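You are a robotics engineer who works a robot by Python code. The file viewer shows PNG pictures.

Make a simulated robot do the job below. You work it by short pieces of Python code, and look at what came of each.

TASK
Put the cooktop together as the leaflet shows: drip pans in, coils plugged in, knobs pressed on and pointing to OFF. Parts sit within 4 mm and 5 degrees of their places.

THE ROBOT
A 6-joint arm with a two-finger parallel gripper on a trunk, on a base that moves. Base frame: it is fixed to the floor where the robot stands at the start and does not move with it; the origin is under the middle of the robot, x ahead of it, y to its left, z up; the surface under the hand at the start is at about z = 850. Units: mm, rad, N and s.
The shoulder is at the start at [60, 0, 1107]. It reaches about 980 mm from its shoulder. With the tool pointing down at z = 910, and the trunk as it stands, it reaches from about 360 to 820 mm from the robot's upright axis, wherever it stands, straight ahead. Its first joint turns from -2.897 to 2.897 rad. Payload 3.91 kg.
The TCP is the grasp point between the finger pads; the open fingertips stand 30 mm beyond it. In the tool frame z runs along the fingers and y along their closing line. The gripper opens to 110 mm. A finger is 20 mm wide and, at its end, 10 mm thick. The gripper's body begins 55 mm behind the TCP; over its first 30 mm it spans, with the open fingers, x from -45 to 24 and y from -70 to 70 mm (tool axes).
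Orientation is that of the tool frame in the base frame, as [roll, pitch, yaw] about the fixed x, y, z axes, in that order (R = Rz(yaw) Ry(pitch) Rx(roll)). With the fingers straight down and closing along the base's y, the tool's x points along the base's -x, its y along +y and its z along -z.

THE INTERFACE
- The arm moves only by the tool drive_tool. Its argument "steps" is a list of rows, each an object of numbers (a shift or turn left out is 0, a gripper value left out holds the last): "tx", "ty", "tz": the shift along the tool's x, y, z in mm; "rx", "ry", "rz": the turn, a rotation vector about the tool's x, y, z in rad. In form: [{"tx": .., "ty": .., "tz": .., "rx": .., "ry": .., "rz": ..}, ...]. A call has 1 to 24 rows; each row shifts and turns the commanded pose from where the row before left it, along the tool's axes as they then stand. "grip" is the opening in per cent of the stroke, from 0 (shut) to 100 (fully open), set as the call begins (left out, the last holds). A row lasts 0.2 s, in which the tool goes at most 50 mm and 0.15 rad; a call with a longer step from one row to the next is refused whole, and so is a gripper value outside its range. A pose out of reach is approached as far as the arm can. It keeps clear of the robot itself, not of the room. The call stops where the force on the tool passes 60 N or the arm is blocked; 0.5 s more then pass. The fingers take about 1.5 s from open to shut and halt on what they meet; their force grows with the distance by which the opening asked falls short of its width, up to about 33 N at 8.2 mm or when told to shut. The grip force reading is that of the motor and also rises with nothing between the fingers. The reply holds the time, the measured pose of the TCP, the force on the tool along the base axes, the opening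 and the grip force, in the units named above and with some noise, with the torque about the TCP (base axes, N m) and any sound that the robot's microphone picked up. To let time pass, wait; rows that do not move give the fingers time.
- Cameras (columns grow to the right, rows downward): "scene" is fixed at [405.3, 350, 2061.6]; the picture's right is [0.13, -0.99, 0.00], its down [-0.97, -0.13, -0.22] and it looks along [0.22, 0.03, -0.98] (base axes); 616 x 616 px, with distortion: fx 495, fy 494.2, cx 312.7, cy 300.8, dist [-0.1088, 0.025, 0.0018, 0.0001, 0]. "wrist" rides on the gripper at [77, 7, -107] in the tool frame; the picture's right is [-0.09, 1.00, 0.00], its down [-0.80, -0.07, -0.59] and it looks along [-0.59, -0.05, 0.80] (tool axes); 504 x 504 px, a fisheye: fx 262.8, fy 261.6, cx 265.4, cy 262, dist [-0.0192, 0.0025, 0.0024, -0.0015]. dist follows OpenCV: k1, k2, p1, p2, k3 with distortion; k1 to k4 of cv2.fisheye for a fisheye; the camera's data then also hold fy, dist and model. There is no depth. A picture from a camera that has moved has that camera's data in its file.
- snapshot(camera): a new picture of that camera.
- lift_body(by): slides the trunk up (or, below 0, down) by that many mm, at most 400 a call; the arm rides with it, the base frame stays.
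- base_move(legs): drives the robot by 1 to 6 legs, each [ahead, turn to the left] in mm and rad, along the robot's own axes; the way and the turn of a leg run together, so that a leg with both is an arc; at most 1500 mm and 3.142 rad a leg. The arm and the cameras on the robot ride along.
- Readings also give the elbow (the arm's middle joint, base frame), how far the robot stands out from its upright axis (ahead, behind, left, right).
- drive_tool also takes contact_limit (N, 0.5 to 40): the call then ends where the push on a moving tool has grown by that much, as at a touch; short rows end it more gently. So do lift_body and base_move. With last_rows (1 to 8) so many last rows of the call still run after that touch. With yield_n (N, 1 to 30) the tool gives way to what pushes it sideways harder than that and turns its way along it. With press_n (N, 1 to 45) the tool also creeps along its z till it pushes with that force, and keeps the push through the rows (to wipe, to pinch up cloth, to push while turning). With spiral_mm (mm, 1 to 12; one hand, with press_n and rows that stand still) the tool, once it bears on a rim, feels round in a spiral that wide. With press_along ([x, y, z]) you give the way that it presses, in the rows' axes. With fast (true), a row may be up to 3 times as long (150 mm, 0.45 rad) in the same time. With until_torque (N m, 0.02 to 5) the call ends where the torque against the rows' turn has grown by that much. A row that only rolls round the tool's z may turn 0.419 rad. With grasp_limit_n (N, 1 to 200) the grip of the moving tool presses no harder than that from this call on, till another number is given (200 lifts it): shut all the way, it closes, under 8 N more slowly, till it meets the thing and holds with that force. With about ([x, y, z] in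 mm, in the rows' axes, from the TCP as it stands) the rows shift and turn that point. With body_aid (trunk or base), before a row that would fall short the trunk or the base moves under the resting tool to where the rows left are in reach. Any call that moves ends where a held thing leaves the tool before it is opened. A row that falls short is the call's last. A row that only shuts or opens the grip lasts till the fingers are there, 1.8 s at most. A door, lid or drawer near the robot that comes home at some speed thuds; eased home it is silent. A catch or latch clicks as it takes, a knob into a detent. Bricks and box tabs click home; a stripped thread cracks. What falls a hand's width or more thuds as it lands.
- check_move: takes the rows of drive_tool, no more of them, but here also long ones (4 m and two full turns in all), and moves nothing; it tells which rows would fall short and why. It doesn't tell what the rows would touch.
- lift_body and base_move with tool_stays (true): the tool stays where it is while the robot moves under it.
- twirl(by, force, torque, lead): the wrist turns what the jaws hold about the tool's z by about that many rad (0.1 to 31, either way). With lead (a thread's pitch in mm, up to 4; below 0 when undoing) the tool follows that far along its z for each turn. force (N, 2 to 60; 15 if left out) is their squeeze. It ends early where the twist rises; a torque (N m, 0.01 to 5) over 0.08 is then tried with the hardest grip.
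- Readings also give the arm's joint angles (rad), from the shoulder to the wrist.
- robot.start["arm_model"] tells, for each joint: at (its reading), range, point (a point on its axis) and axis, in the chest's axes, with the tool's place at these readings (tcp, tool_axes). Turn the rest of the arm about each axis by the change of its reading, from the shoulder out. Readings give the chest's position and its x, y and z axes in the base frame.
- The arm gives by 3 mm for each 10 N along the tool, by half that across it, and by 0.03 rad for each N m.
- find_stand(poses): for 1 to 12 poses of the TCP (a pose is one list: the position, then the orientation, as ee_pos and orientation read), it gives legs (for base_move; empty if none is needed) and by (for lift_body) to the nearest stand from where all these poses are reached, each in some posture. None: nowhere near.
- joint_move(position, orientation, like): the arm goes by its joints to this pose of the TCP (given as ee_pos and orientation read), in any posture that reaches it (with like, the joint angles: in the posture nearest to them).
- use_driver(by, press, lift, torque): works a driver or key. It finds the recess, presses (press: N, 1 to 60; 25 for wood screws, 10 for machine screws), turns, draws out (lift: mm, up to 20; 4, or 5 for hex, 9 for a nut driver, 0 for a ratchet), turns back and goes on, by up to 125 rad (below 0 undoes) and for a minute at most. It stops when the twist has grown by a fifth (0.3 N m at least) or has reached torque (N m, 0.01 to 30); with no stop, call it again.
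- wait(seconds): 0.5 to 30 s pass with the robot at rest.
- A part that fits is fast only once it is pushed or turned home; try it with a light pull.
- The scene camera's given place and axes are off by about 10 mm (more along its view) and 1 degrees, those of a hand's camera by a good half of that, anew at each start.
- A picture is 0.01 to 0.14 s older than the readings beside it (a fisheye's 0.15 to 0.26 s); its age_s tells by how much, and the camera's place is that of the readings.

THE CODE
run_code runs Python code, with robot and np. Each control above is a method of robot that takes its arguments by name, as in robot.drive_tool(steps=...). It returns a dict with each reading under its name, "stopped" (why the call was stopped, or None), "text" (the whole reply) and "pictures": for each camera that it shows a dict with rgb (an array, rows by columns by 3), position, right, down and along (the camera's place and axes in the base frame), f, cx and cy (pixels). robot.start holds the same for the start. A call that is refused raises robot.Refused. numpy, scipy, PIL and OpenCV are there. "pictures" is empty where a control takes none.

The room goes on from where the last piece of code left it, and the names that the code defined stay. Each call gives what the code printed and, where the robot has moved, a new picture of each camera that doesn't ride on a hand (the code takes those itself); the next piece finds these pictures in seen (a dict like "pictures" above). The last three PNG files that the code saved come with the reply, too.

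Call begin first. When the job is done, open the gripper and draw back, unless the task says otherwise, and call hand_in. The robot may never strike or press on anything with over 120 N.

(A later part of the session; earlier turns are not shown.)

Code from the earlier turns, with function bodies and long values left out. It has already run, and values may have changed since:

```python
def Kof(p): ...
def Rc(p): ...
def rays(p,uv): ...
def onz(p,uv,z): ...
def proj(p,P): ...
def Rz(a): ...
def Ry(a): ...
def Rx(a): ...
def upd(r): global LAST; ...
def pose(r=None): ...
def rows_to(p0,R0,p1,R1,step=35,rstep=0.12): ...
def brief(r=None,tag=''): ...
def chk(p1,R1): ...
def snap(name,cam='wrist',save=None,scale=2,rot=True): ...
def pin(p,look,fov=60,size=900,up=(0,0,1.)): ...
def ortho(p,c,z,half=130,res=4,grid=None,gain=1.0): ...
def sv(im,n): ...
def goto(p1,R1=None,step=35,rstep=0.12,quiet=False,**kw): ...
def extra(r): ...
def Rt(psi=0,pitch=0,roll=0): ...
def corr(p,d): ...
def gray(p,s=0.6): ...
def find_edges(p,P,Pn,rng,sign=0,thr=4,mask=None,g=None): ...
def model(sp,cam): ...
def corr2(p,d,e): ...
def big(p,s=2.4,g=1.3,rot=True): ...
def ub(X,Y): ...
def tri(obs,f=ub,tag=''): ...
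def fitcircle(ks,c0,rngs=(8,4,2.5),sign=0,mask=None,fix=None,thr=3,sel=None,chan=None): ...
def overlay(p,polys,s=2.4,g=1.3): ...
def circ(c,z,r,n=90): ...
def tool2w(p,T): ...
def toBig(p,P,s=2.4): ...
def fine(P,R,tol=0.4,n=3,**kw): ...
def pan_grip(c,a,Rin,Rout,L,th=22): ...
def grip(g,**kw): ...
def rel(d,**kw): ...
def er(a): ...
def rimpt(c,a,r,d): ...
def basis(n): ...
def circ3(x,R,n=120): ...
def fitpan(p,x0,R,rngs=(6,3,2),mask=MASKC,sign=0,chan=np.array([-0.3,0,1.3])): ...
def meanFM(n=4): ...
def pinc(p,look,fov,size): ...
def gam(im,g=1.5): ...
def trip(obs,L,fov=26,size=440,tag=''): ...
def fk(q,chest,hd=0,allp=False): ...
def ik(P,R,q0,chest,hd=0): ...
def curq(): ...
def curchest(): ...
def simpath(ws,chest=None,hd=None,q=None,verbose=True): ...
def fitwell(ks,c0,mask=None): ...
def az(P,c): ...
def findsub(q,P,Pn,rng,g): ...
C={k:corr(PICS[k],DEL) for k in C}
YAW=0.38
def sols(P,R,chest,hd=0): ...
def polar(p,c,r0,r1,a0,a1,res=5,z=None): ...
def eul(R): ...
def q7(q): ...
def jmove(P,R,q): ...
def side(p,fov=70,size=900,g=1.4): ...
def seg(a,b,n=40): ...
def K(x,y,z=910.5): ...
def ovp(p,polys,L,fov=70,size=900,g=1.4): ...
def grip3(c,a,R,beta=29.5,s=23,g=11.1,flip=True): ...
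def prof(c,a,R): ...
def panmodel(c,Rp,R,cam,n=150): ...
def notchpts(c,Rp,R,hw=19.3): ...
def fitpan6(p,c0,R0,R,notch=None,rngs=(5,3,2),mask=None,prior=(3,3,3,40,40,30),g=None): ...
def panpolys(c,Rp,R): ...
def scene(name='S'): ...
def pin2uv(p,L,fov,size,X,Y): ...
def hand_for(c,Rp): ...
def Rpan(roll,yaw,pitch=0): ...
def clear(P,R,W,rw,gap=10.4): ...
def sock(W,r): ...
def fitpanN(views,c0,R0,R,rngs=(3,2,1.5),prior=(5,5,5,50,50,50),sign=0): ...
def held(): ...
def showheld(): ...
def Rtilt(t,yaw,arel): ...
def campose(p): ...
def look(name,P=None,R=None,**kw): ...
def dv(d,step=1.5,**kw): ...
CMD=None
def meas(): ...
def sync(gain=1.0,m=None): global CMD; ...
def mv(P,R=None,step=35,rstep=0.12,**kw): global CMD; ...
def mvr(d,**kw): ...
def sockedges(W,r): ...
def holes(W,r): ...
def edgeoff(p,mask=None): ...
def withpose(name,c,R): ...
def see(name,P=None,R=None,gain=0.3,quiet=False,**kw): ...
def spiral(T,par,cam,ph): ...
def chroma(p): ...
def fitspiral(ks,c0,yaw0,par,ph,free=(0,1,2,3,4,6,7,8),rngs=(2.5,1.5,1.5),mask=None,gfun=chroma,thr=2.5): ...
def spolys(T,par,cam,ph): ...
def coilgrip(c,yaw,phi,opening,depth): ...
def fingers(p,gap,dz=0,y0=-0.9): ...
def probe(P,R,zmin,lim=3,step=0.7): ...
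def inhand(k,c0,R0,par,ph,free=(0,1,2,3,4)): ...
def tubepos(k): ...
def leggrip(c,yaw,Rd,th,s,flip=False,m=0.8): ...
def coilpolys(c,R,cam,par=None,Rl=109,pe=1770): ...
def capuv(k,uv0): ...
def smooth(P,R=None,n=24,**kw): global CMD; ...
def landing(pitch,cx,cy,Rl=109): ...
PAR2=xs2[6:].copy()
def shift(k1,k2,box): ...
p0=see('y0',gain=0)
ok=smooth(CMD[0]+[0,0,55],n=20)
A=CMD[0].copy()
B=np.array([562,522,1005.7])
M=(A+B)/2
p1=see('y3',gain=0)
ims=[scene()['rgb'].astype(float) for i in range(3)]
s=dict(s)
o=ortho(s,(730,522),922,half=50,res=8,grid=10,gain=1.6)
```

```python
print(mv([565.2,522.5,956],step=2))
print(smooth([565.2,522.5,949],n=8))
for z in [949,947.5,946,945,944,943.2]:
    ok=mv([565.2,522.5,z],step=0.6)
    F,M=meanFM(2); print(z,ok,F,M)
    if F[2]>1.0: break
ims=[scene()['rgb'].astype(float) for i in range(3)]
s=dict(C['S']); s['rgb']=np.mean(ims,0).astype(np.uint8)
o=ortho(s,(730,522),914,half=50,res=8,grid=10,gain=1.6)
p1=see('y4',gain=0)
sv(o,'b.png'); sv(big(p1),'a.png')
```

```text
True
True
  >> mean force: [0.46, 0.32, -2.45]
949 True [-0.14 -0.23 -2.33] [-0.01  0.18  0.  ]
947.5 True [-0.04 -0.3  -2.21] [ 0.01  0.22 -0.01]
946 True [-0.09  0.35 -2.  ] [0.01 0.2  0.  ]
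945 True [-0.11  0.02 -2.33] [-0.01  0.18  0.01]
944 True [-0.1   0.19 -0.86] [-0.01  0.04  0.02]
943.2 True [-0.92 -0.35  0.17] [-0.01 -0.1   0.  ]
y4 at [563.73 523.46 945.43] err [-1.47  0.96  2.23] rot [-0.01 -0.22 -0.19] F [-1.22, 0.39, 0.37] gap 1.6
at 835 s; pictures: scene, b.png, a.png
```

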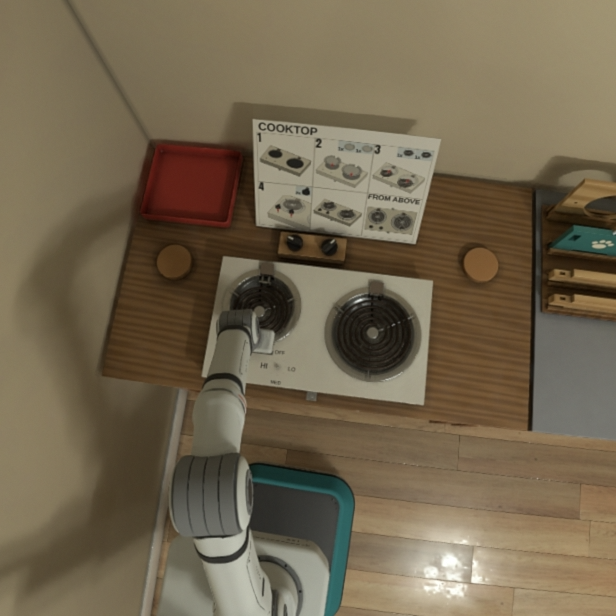

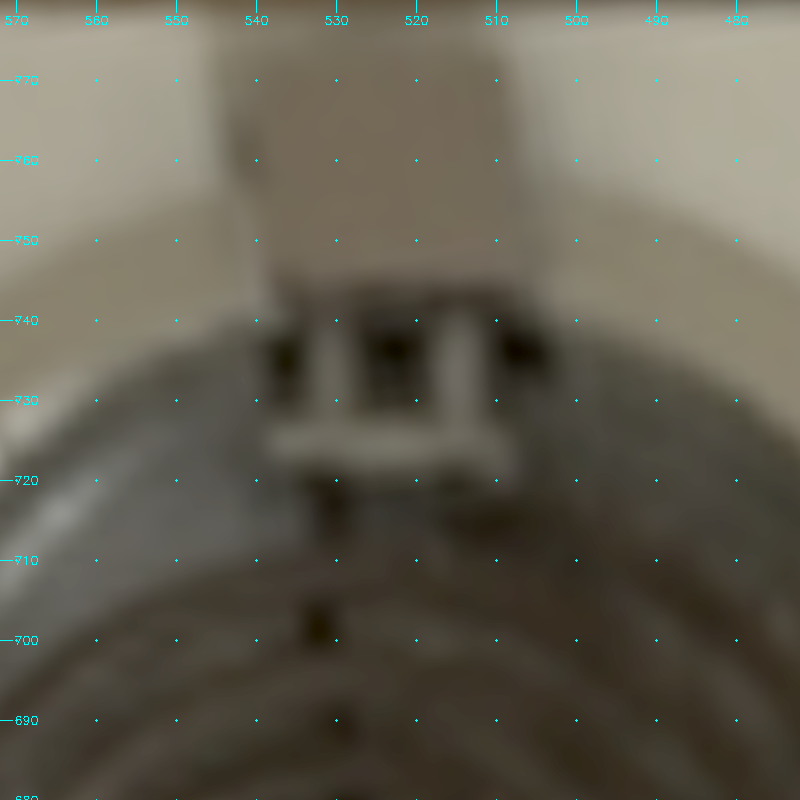

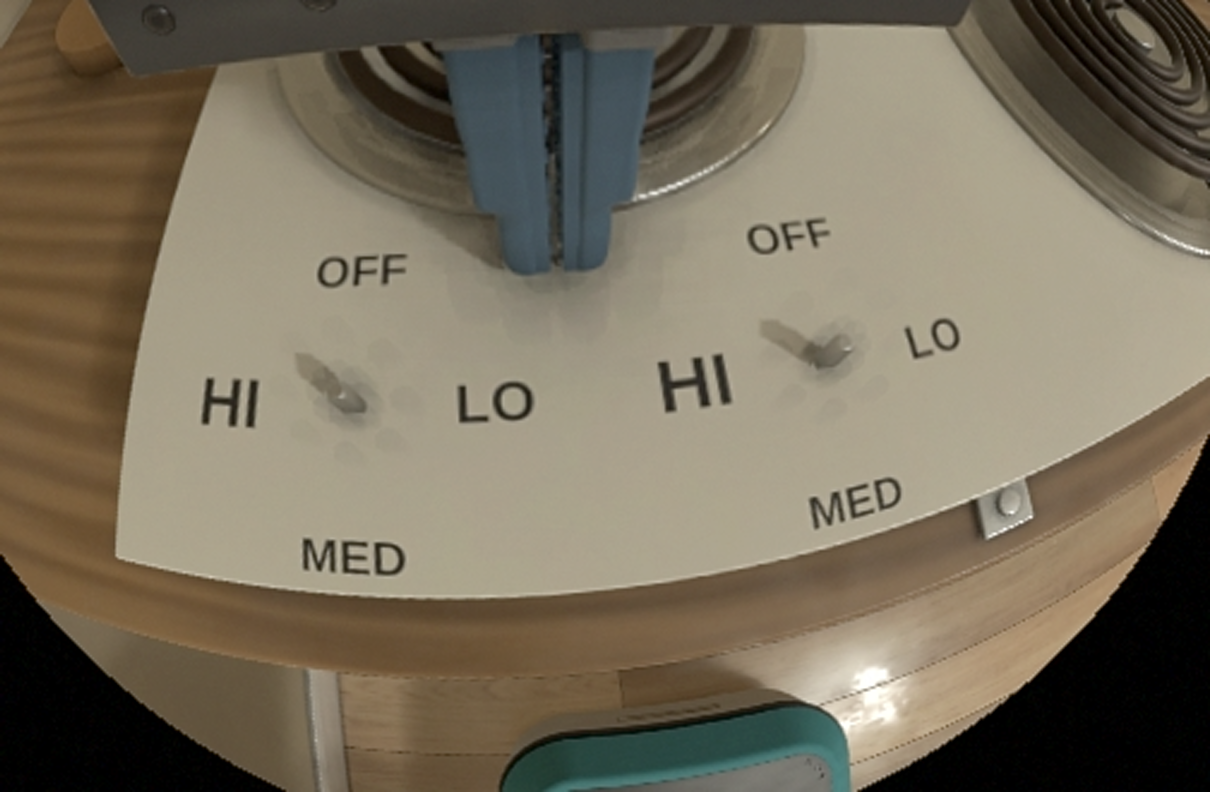

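```python
mv([565.2,522.5,943.7],step=0.5); print(meanFM(1))
grip(4.5)
print(meanFM(2))
mv([565.2,522.5,946],step=1); print(meanFM(2))
def savg(n=3):
    ims=[scene()['rgb'].astype(float) for i in range(n)]
    s=dict(C['S']); s['rgb']=np.mean(ims,0).astype(np.uint8); return s
s=savg()
o=ortho(s,(730,522),914,half=50,res=8,grid=10,gain=1.6)
p1=see('y5',gain=0)
sv(o,'b.png'); sv(big(p1),'a.png')
```

```text
(array([-0.41, -0.28, -0.83]), array([ 0.02,  0.04, -0.01]))
  >> mean force: [0.0, -0.55, -0.41]
grip p [565.4 522.7 944.2] rpy [0.03 0.06 0.15] F [0.7, 0.2, 0.2] M [0.0, -0.01, -0.01] gap 5.0 ff 0.2 stop None
(array([ 0.15,  0.22, -0.03]), array([ 0.02,  0.01, -0.01]))
(array([-0.17, -0.06, -0.12]), array([-0.01, -0.02,  0.01]))
y5 at [564.79 522.8  946.25] err [-0.41  0.3   0.25] rot [-0.07  0.07 -0.23] F [-0.1, -0.02, -0.08] gap 5.0
at 841 s; pictures: scene, b.png, a.png
```

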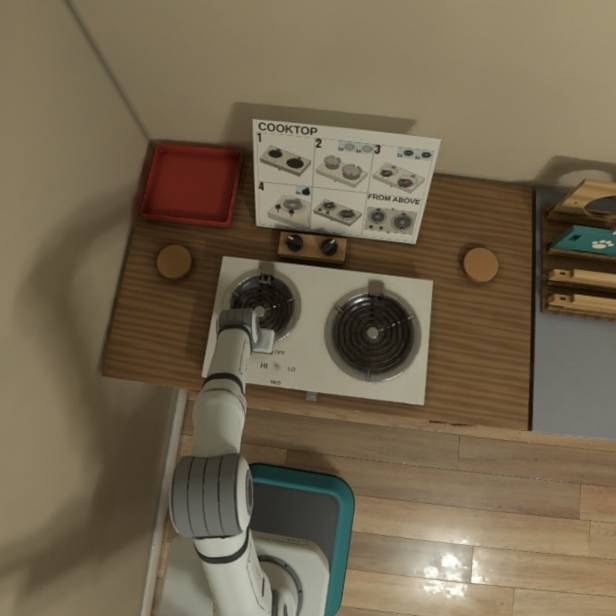

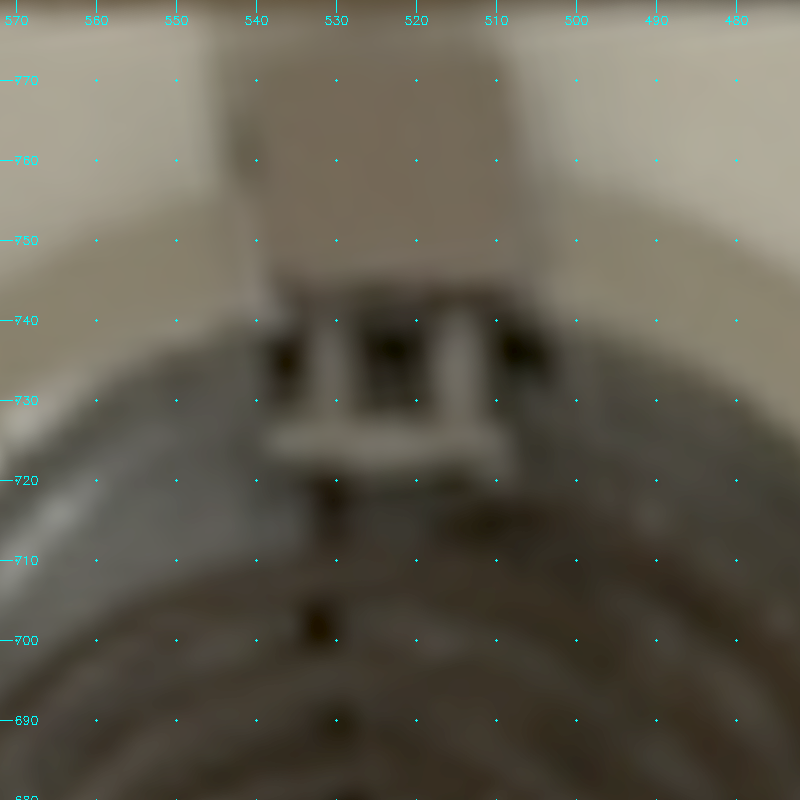

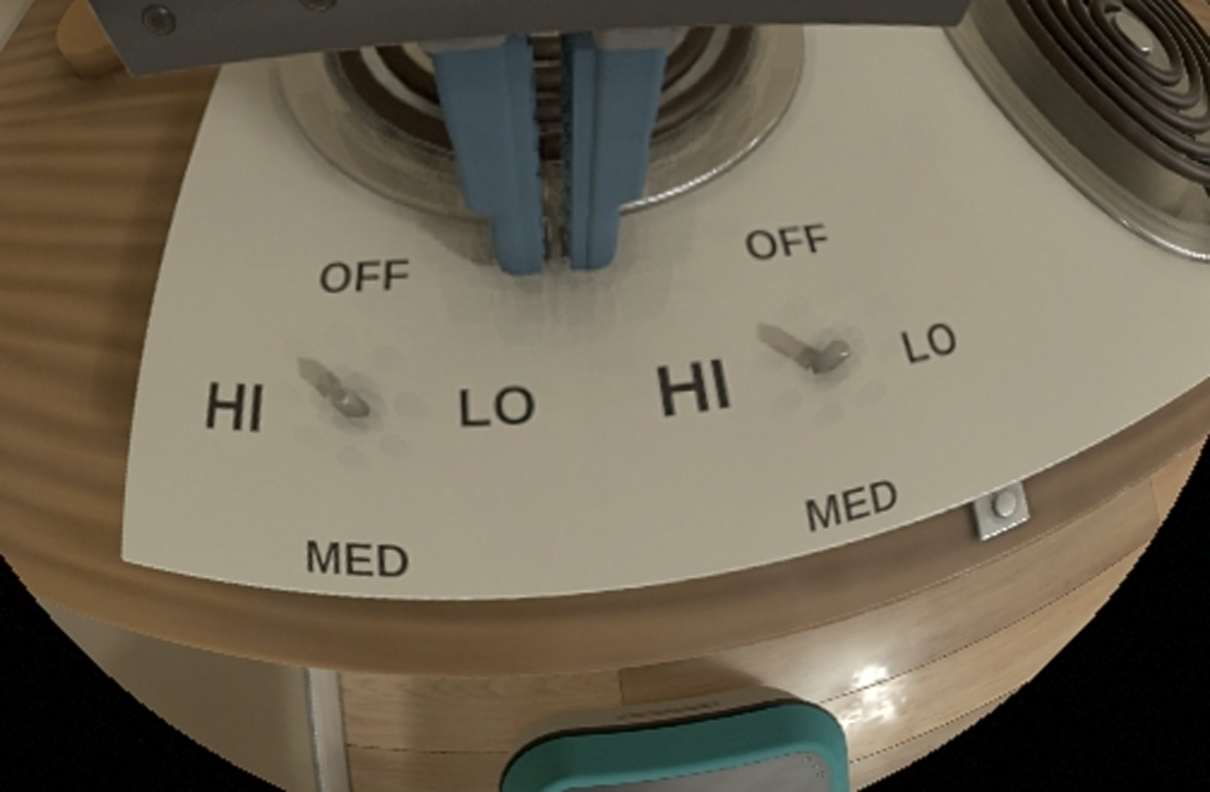

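```python
for i in range(5):
    ok=mvr(3*er(YAW),step=0.75,contact_limit=12)
    F,M=meanFM(1); print(i,ok,CMD[0],F,M)
    if not ok or F[0]<-6: break
s=savg()
o=ortho(s,(730,522),914,half=50,res=8,grid=10,gain=1.6)
p1=see('y6',gain=0)
sv(o,'b.png'); sv(big(p1),'a.png')
```

```text
0 True [568.2  522.52 946.  ] [-0.86  0.07  0.17] [ 0.02 -0.01 -0.02]
1 True [571.2  522.54 946.  ] [-0.93 -0.16  0.31] [ 0.03 -0.02  0.01]
2 True [574.2  522.56 946.  ] [-0.82  0.05  0.43] [ 0.02 -0.03 -0.02]
3 True [577.2  522.58 946.  ] [-0.46  0.28  0.03] [ 0.01 -0.01  0.02]
4 True [580.2 522.6 946. ] [-1.25 -0.31  0.38] [-0.04  0.02 -0.01]
y6 at [578.7  524.12 946.26] err [-1.5   1.52  0.26] rot [-0.04  0.06 -0.34] F [-1.13, -0.15, 0.81] gap 5.0
at 850 s; pictures: scene, b.png, a.png
```

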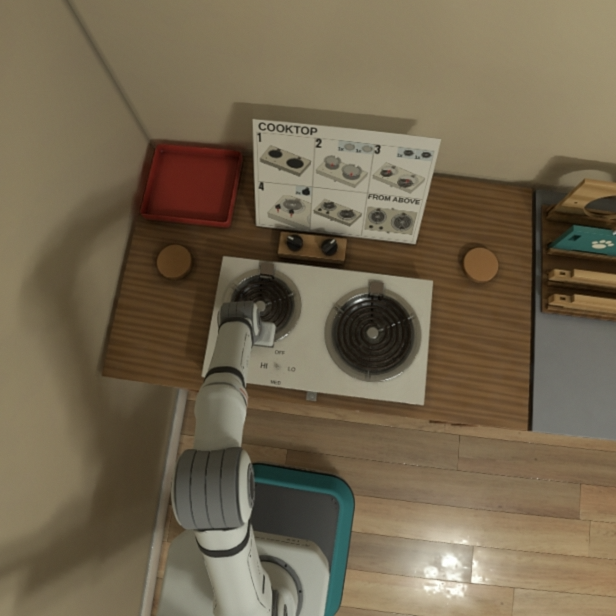

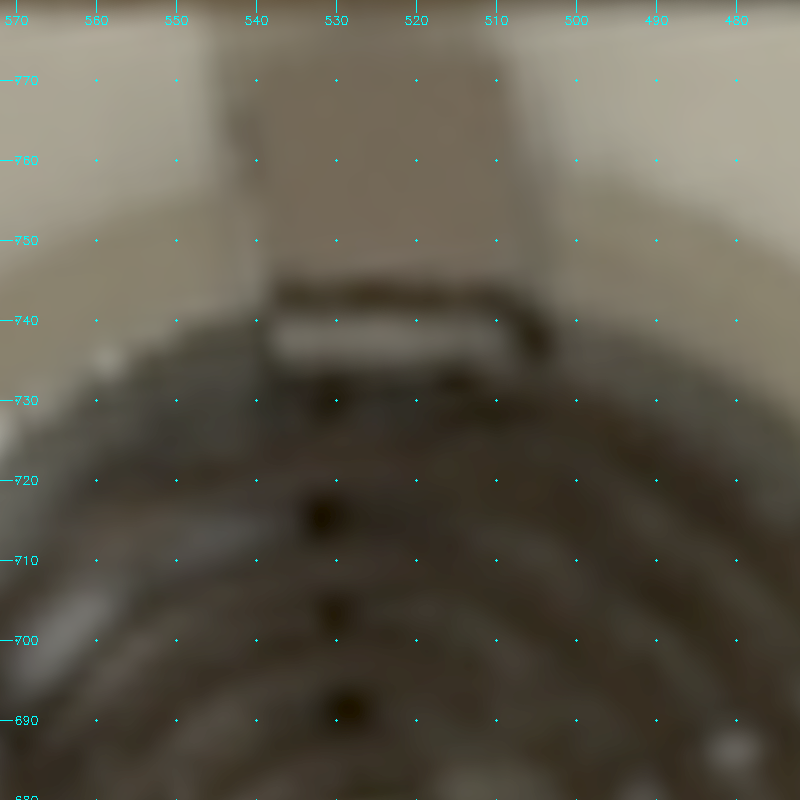

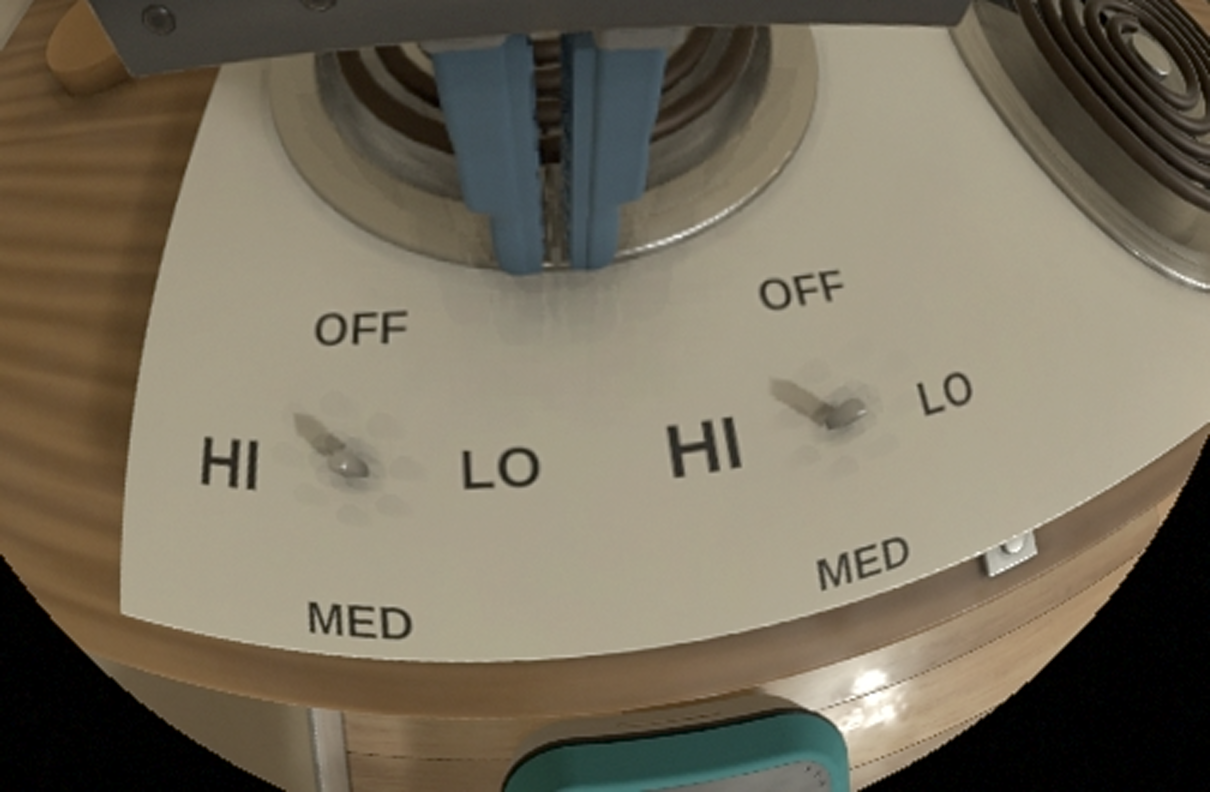

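```python
for i in range(7):
    ok=mvr(1.5*er(YAW),step=0.5,contact_limit=12)
    F,M=meanFM(1); print(i,ok,CMD[0],F,M)
    if not ok or F[0]<-7: break
s=savg()
o=ortho(s,(730,522),914,half=50,res=8,grid=10,gain=1.6)
sv(o,'b.png')
```

```text
0 True [581.7  522.61 946.  ] [-1.29 -0.2   0.76] [ 0.    0.   -0.02]
1 True [583.2  522.62 946.  ] [-0.75  0.75  0.52] [-0.02  0.04 -0.02]
  >> heard: snap
2 True [584.7  522.63 946.  ] [-3.18 -1.56  0.42] [ 0.    0.05 -0.01]
3 True [586.2  522.64 946.  ] [-5.42 -0.68  0.86] [ 0.    0.11 -0.04]
4 True [587.7  522.65 946.  ] [-7.68 -1.14  1.15] [-0.02  0.12 -0.02]
at 857 s; pictures: scene, b.png
```

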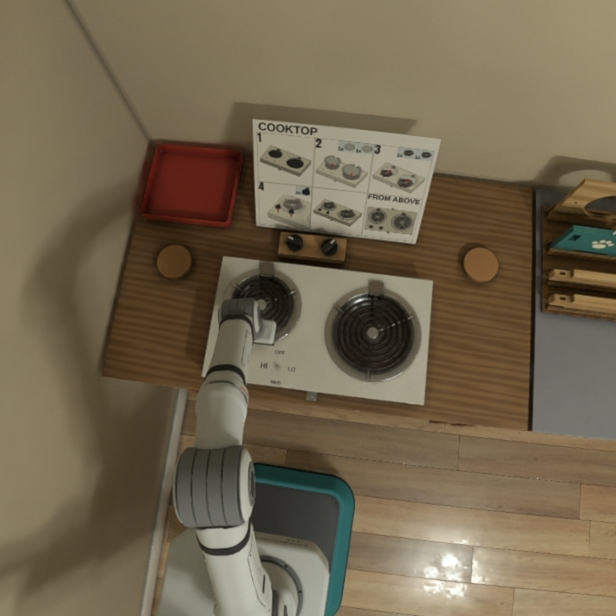

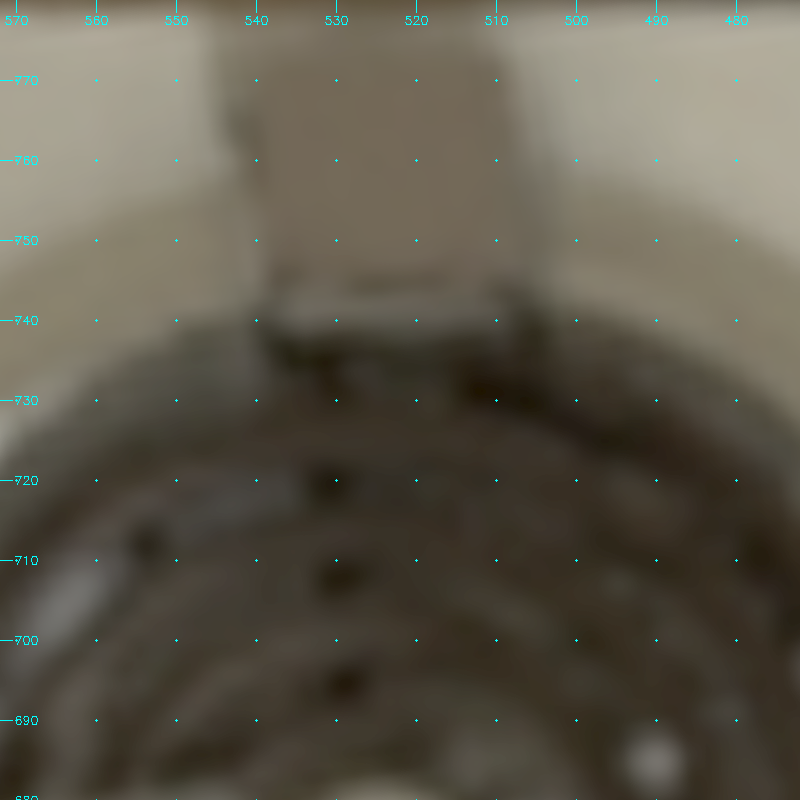

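```python
mvr(-7*er(YAW),step=1.5); print(meanFM(1))
grip(12)
mvr([-3,0,40],step=8); print(meanFM(1))
grip(100)
p1=see('v1',[620,522,1030],Rt(0))
p2=see('v2',[560,575,1000],Rt(0))
p3=see('v3',[560,465,1000],Rt(0))
sv(big(p1),'a.png'); sv(big(p2),'b.png'); sv(big(p3),'c.png')
```

```text
(array([-0.17, -0.05,  0.39]), array([0.  , 0.02, 0.02]))
  >> mean force: [0.02, -0.22, -0.02]
grip p [581.1 522.4 946.9] rpy [-0.09  0.    0.09] F [-0.7, 0.6, 0.3] M [0.01, 0.02, -0.01] gap 12.8 ff 0.0 stop None
(array([ 0.14,  0.07, -0.06]), array([-0.02,  0.  ,  0.01]))
  >> mean force: [0.09, 0.05, -0.02]
grip p [578.7 521.6 985.6] rpy [-0.03  0.11  0.32] F [0.1, 0.2, 0.7] M [-0.05, -0.04, 0.01] gap 109.9 ff 0.0 stop None
v1 at [ 620.91  522.52 1032.09] err [0.91 0.52 2.09] rot [0.04 0.11 0.01] F [0.08, 0.17, -0.23] gap 109.9
v2 at [ 557.87  574.95 1000.48] err [-2.13 -0.05  0.48] rot [ 0.    0.12 -0.14] F [0.16, -0.04, 0.27] gap 109.9
v3 at [ 559.89  465.14 1001.1 ] err [-0.11  0.14  1.1 ] rot [-0.02  0.1  -0.18] F [-0.19, -0.19, 0.28] gap 109.9
at 869 s; pictures: scene, a.png, b.png, c.png
```

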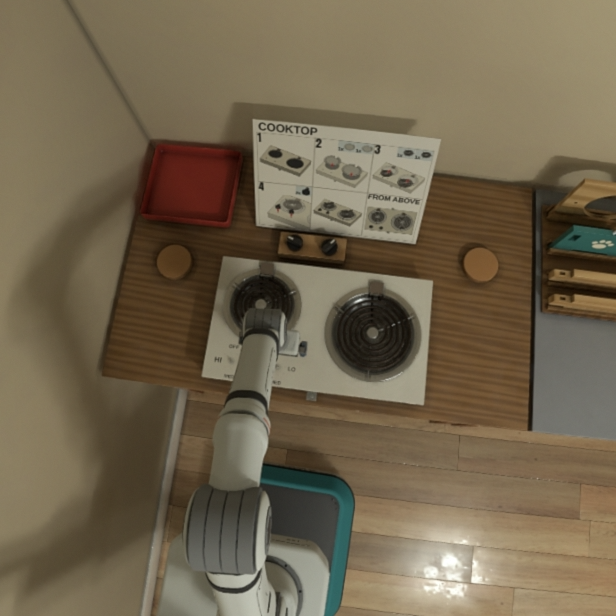

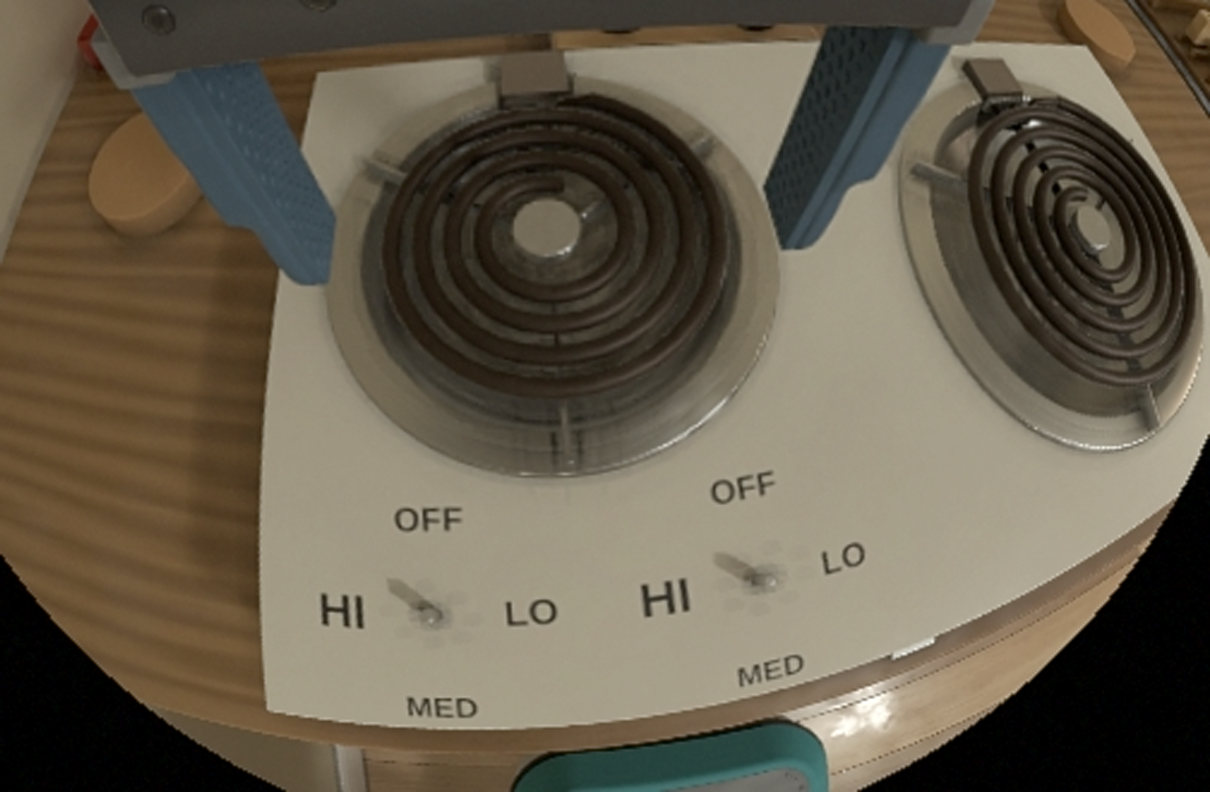

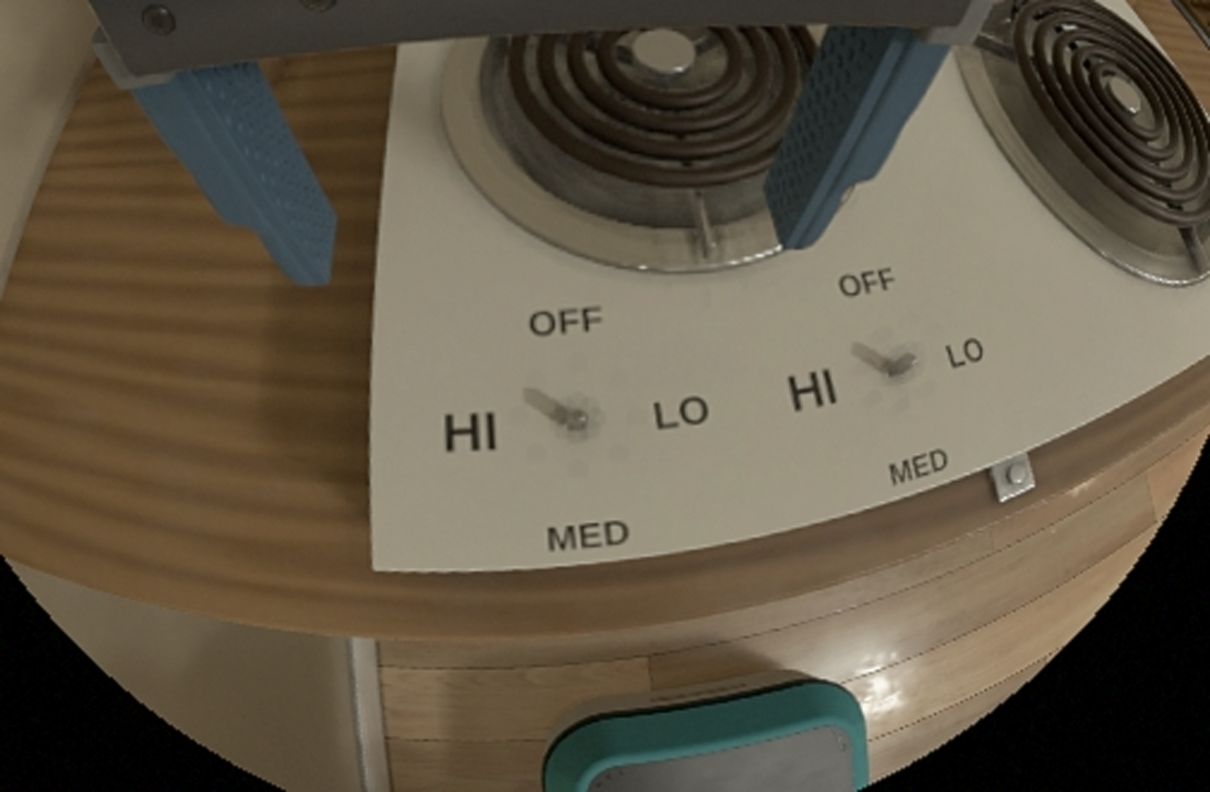

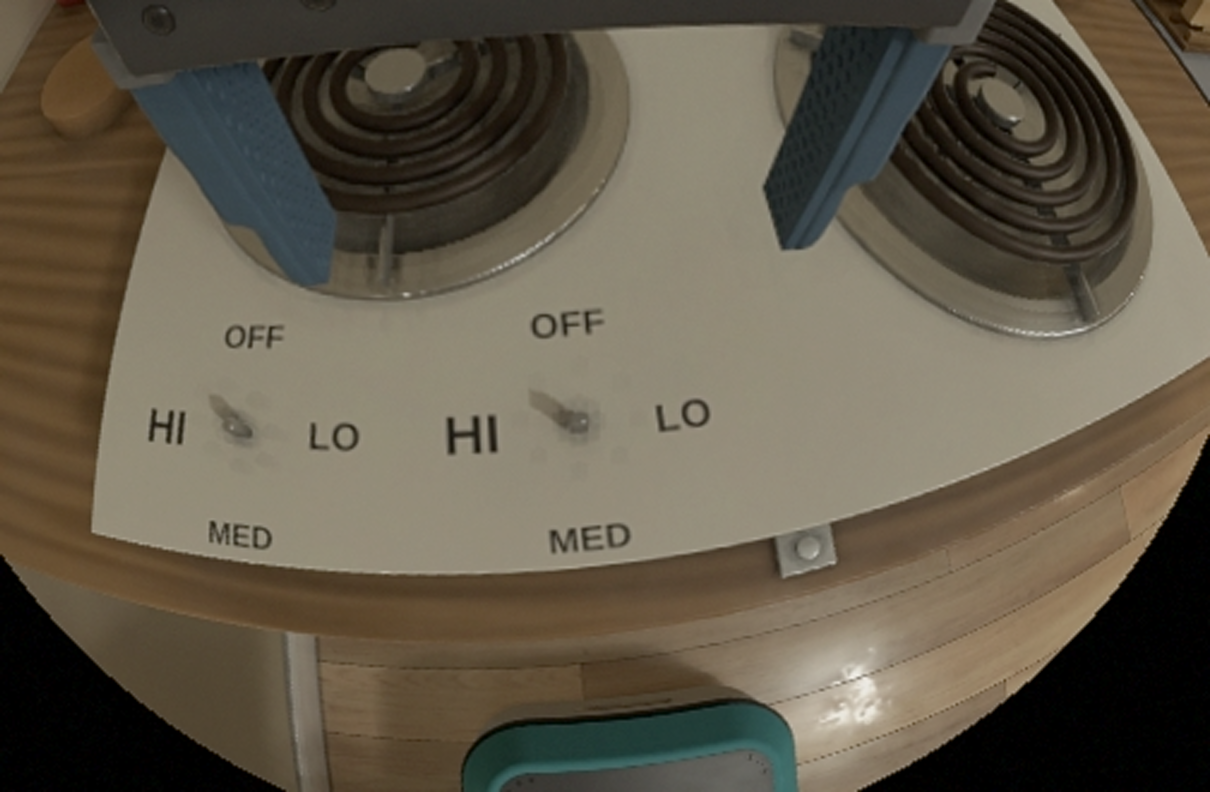

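```python
try:
    print(fitspiral(['v1'],[665.4,522.4,926.2],YAW,PAR2,np.arange(0,1400,6.),free=(0,1),gfun=gray,thr=5))
except Exception as e: print('err',e)
SH=[np.array([525,575,918.]),np.array([525,465,918.])]
rows=[]
for sh in SH:
    rows.append(np.hstack([gam(pin(C[k],sh,14,300),1.0) for k in ['y5','y6','v2','v3']]))
sv(np.vstack(rows),'a.png')
```

```text
[667.02 522.49 926.2    0.     0.     0.38  21.76  11.92   3.62] 281 0.25
[667.02 522.49 926.2    0.     0.     0.38  21.76  11.92   3.62]
at 869 s; pictures: a.png
```

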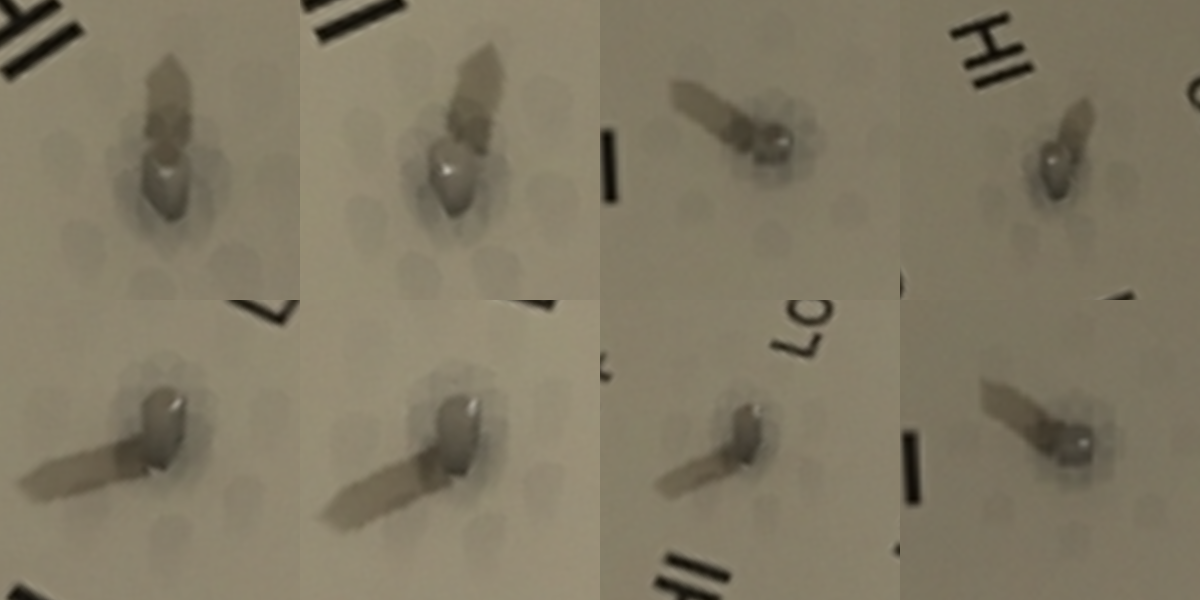

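```python
mv([560,465,1060],Rt(0))
r=upd(robot.base_move(legs=[[95,0]])); print(r['text'])
sync()
p1=see('k1',[760,468,1020],Rt(0))
p2=see('k2',[800,468,985],Rt(0))
p3=see('k3',[800,380,985],Rt(0))
sv(big(p1),'a.png'); sv(big(p2),'b.png'); sv(big(p3),'c.png')
```

```text
time_s: 871.4
ee_pos: [655.2, 462.2, 1059.7]
orientation: [3.14, 0.0, 3.141]
force: [1.0, 0.1, 0.2]
moment: [-0.01, -0.01, 0.0]
finger_gap: 109.9
finger_force: 0.1
joint angles: [-0.113, 0.436, 0.0, 1.78, 0.0, 0.929, 0.094]
elbow: [336.3, 434.1, 1454.9]
trunk travel left (down, up): [-536.0, 74.0]
robot x, y, heading: [82.1, 416.0, -0.022]
stands out: [627.0, 260.0, 263.0, 263.0]
chest position: [75.3, 416.3, 1111.0]
chest axes: [[0.9997, -0.0227, 0.0001], [0.0227, 0.9997, 0.0], [-0.0001, 0.0, 1.0]]
k1 at [ 758.8   466.51 1019.6 ] err [-1.2  -1.49 -0.4 ] rot [ 0.01  0.1  -0.18] F [0.17, -0.08, -0.21] gap 109.9
k2 at [800.13 467.38 985.53] err [ 0.13 -0.62  0.53] rot [-0.03  0.08 -0.22] F [0.0, 0.09, -0.38] gap 109.9
k3 at [800.1  379.74 983.8 ] err [ 0.1  -0.26 -1.2 ] rot [-0.01  0.1  -0.13] F [0.11, 0.29, 0.31] gap 109.9
at 876 s; pictures: scene, a.png, b.png, c.png
```

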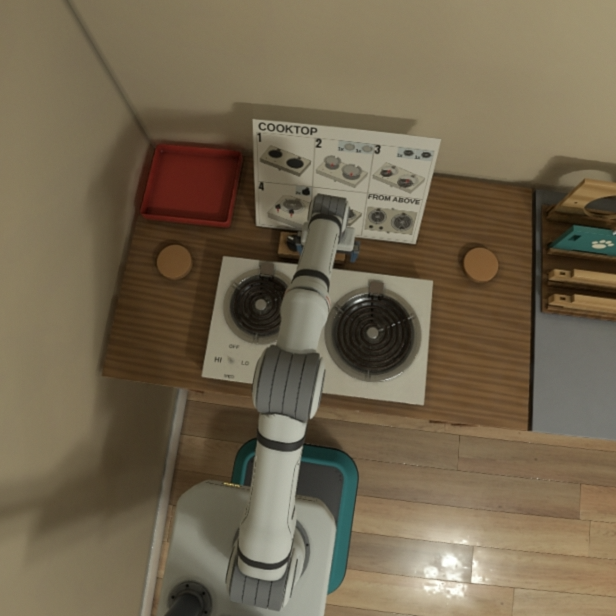

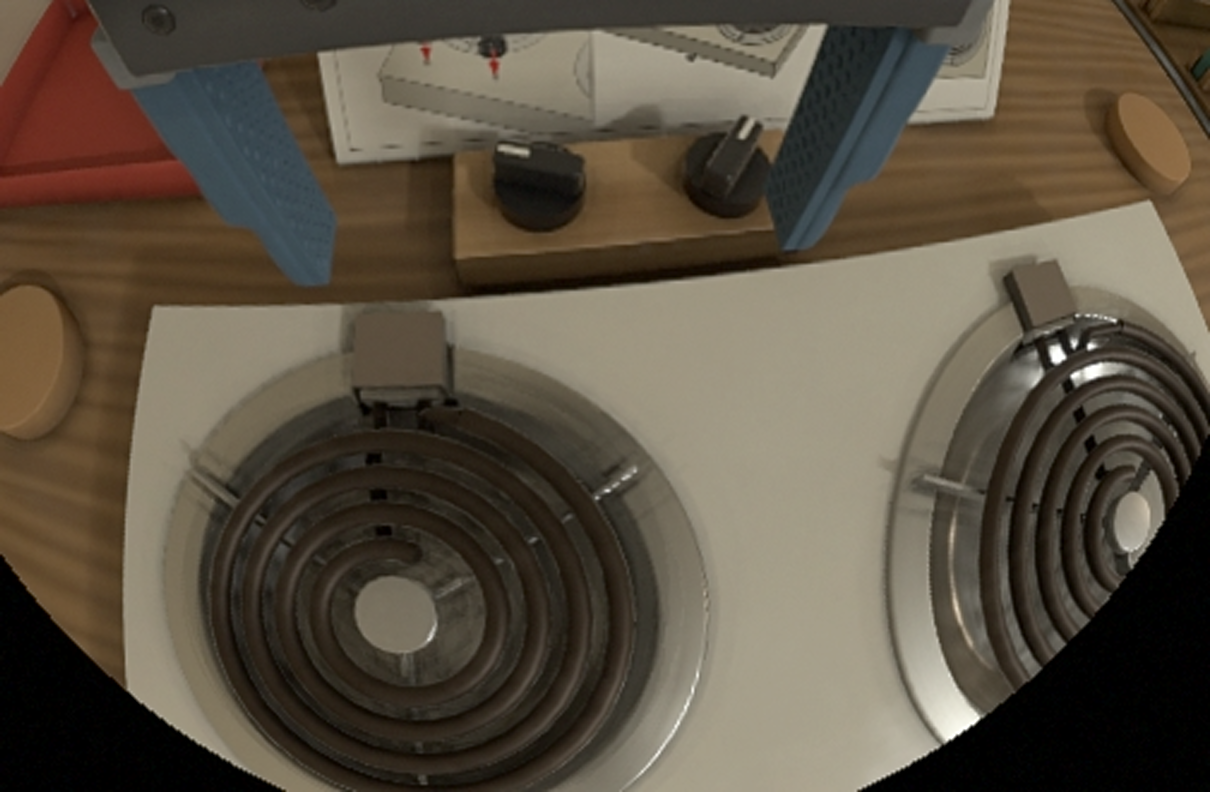

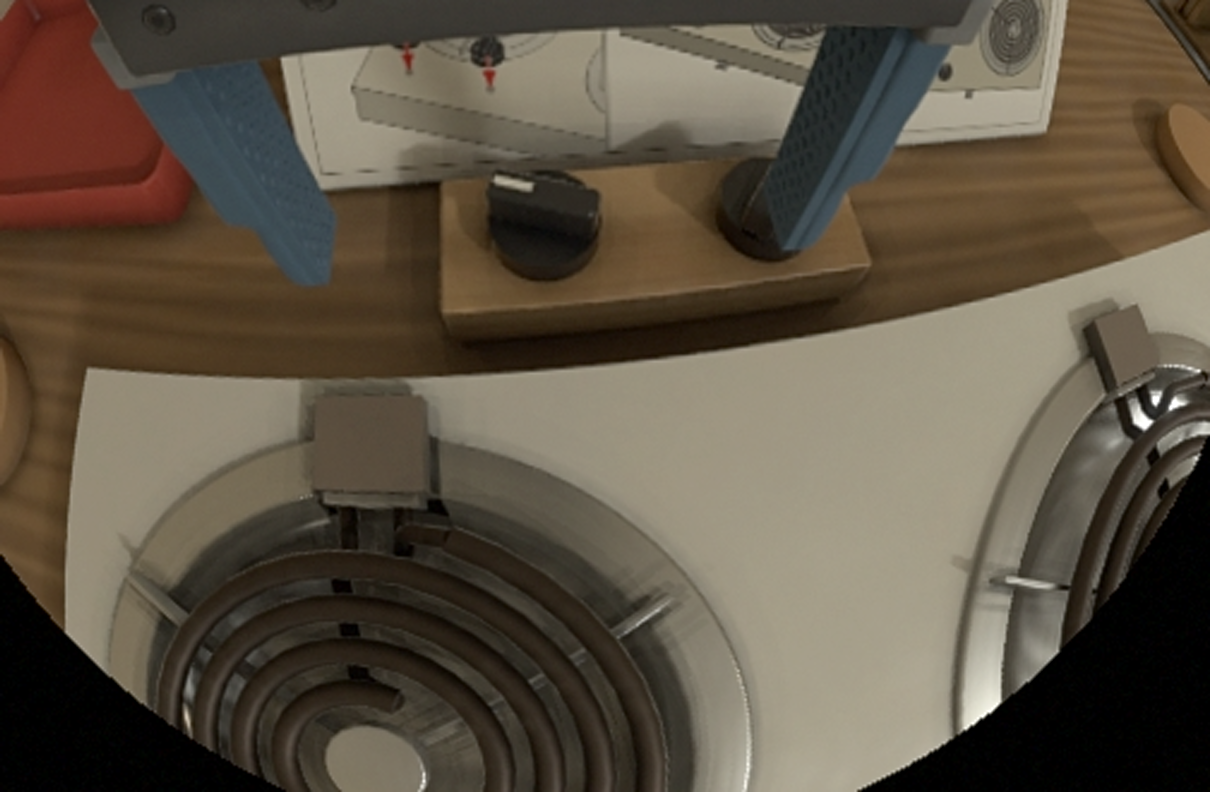

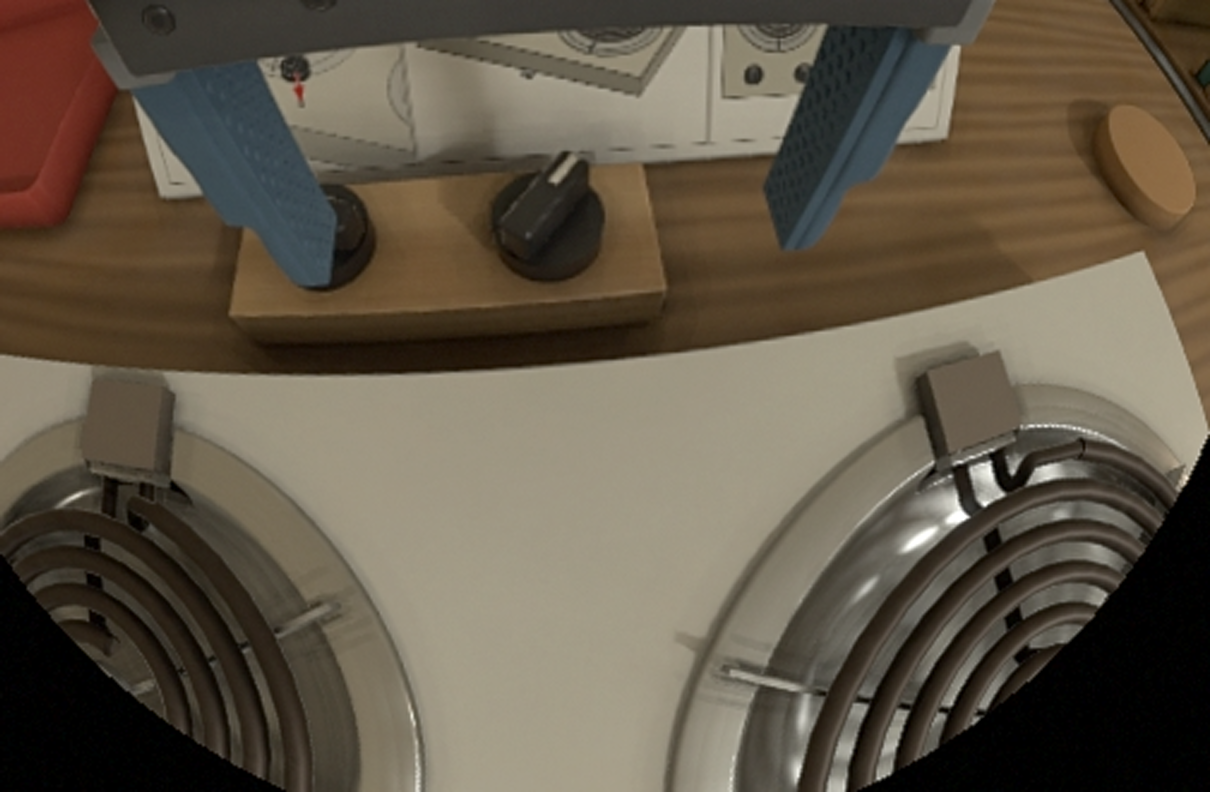

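```python
see('k4',[865,380,985],Rt(0))
see('k5',[865,424,985],Rt(0))
see('k6',[865,468,985],Rt(0))
KN=[np.array([835,468,895.]),np.array([833,380,895.])]
rows=[]
for kn,ks in zip(KN,[['k1','k2','k5','k6'],['k1','k3','k5','k4']]):
    rows.append(np.hstack([gam(pin(C[k],kn,22,400),2.0) for k in ks]))
sv(np.vstack(rows),'a.png'); sv(big(C['k5']),'b.png')
```

```text
k4 at [864.25 378.76 986.36] err [-0.75 -1.24  1.36] rot [ 0.04  0.12 -0.18] F [-0.23, -0.01, -0.19] gap 109.9
k5 at [864.57 421.95 985.01] err [-0.43 -2.05  0.01] rot [ 0.01  0.17 -0.22] F [0.09, -0.33, 0.24] gap 109.9
k6 at [864.8  467.17 984.29] err [-0.2  -0.83 -0.71] rot [ 0.09  0.1  -0.17] F [-0.12, 0.07, 0.23] gap 109.9
at 880 s; pictures: scene, a.png, b.png
```

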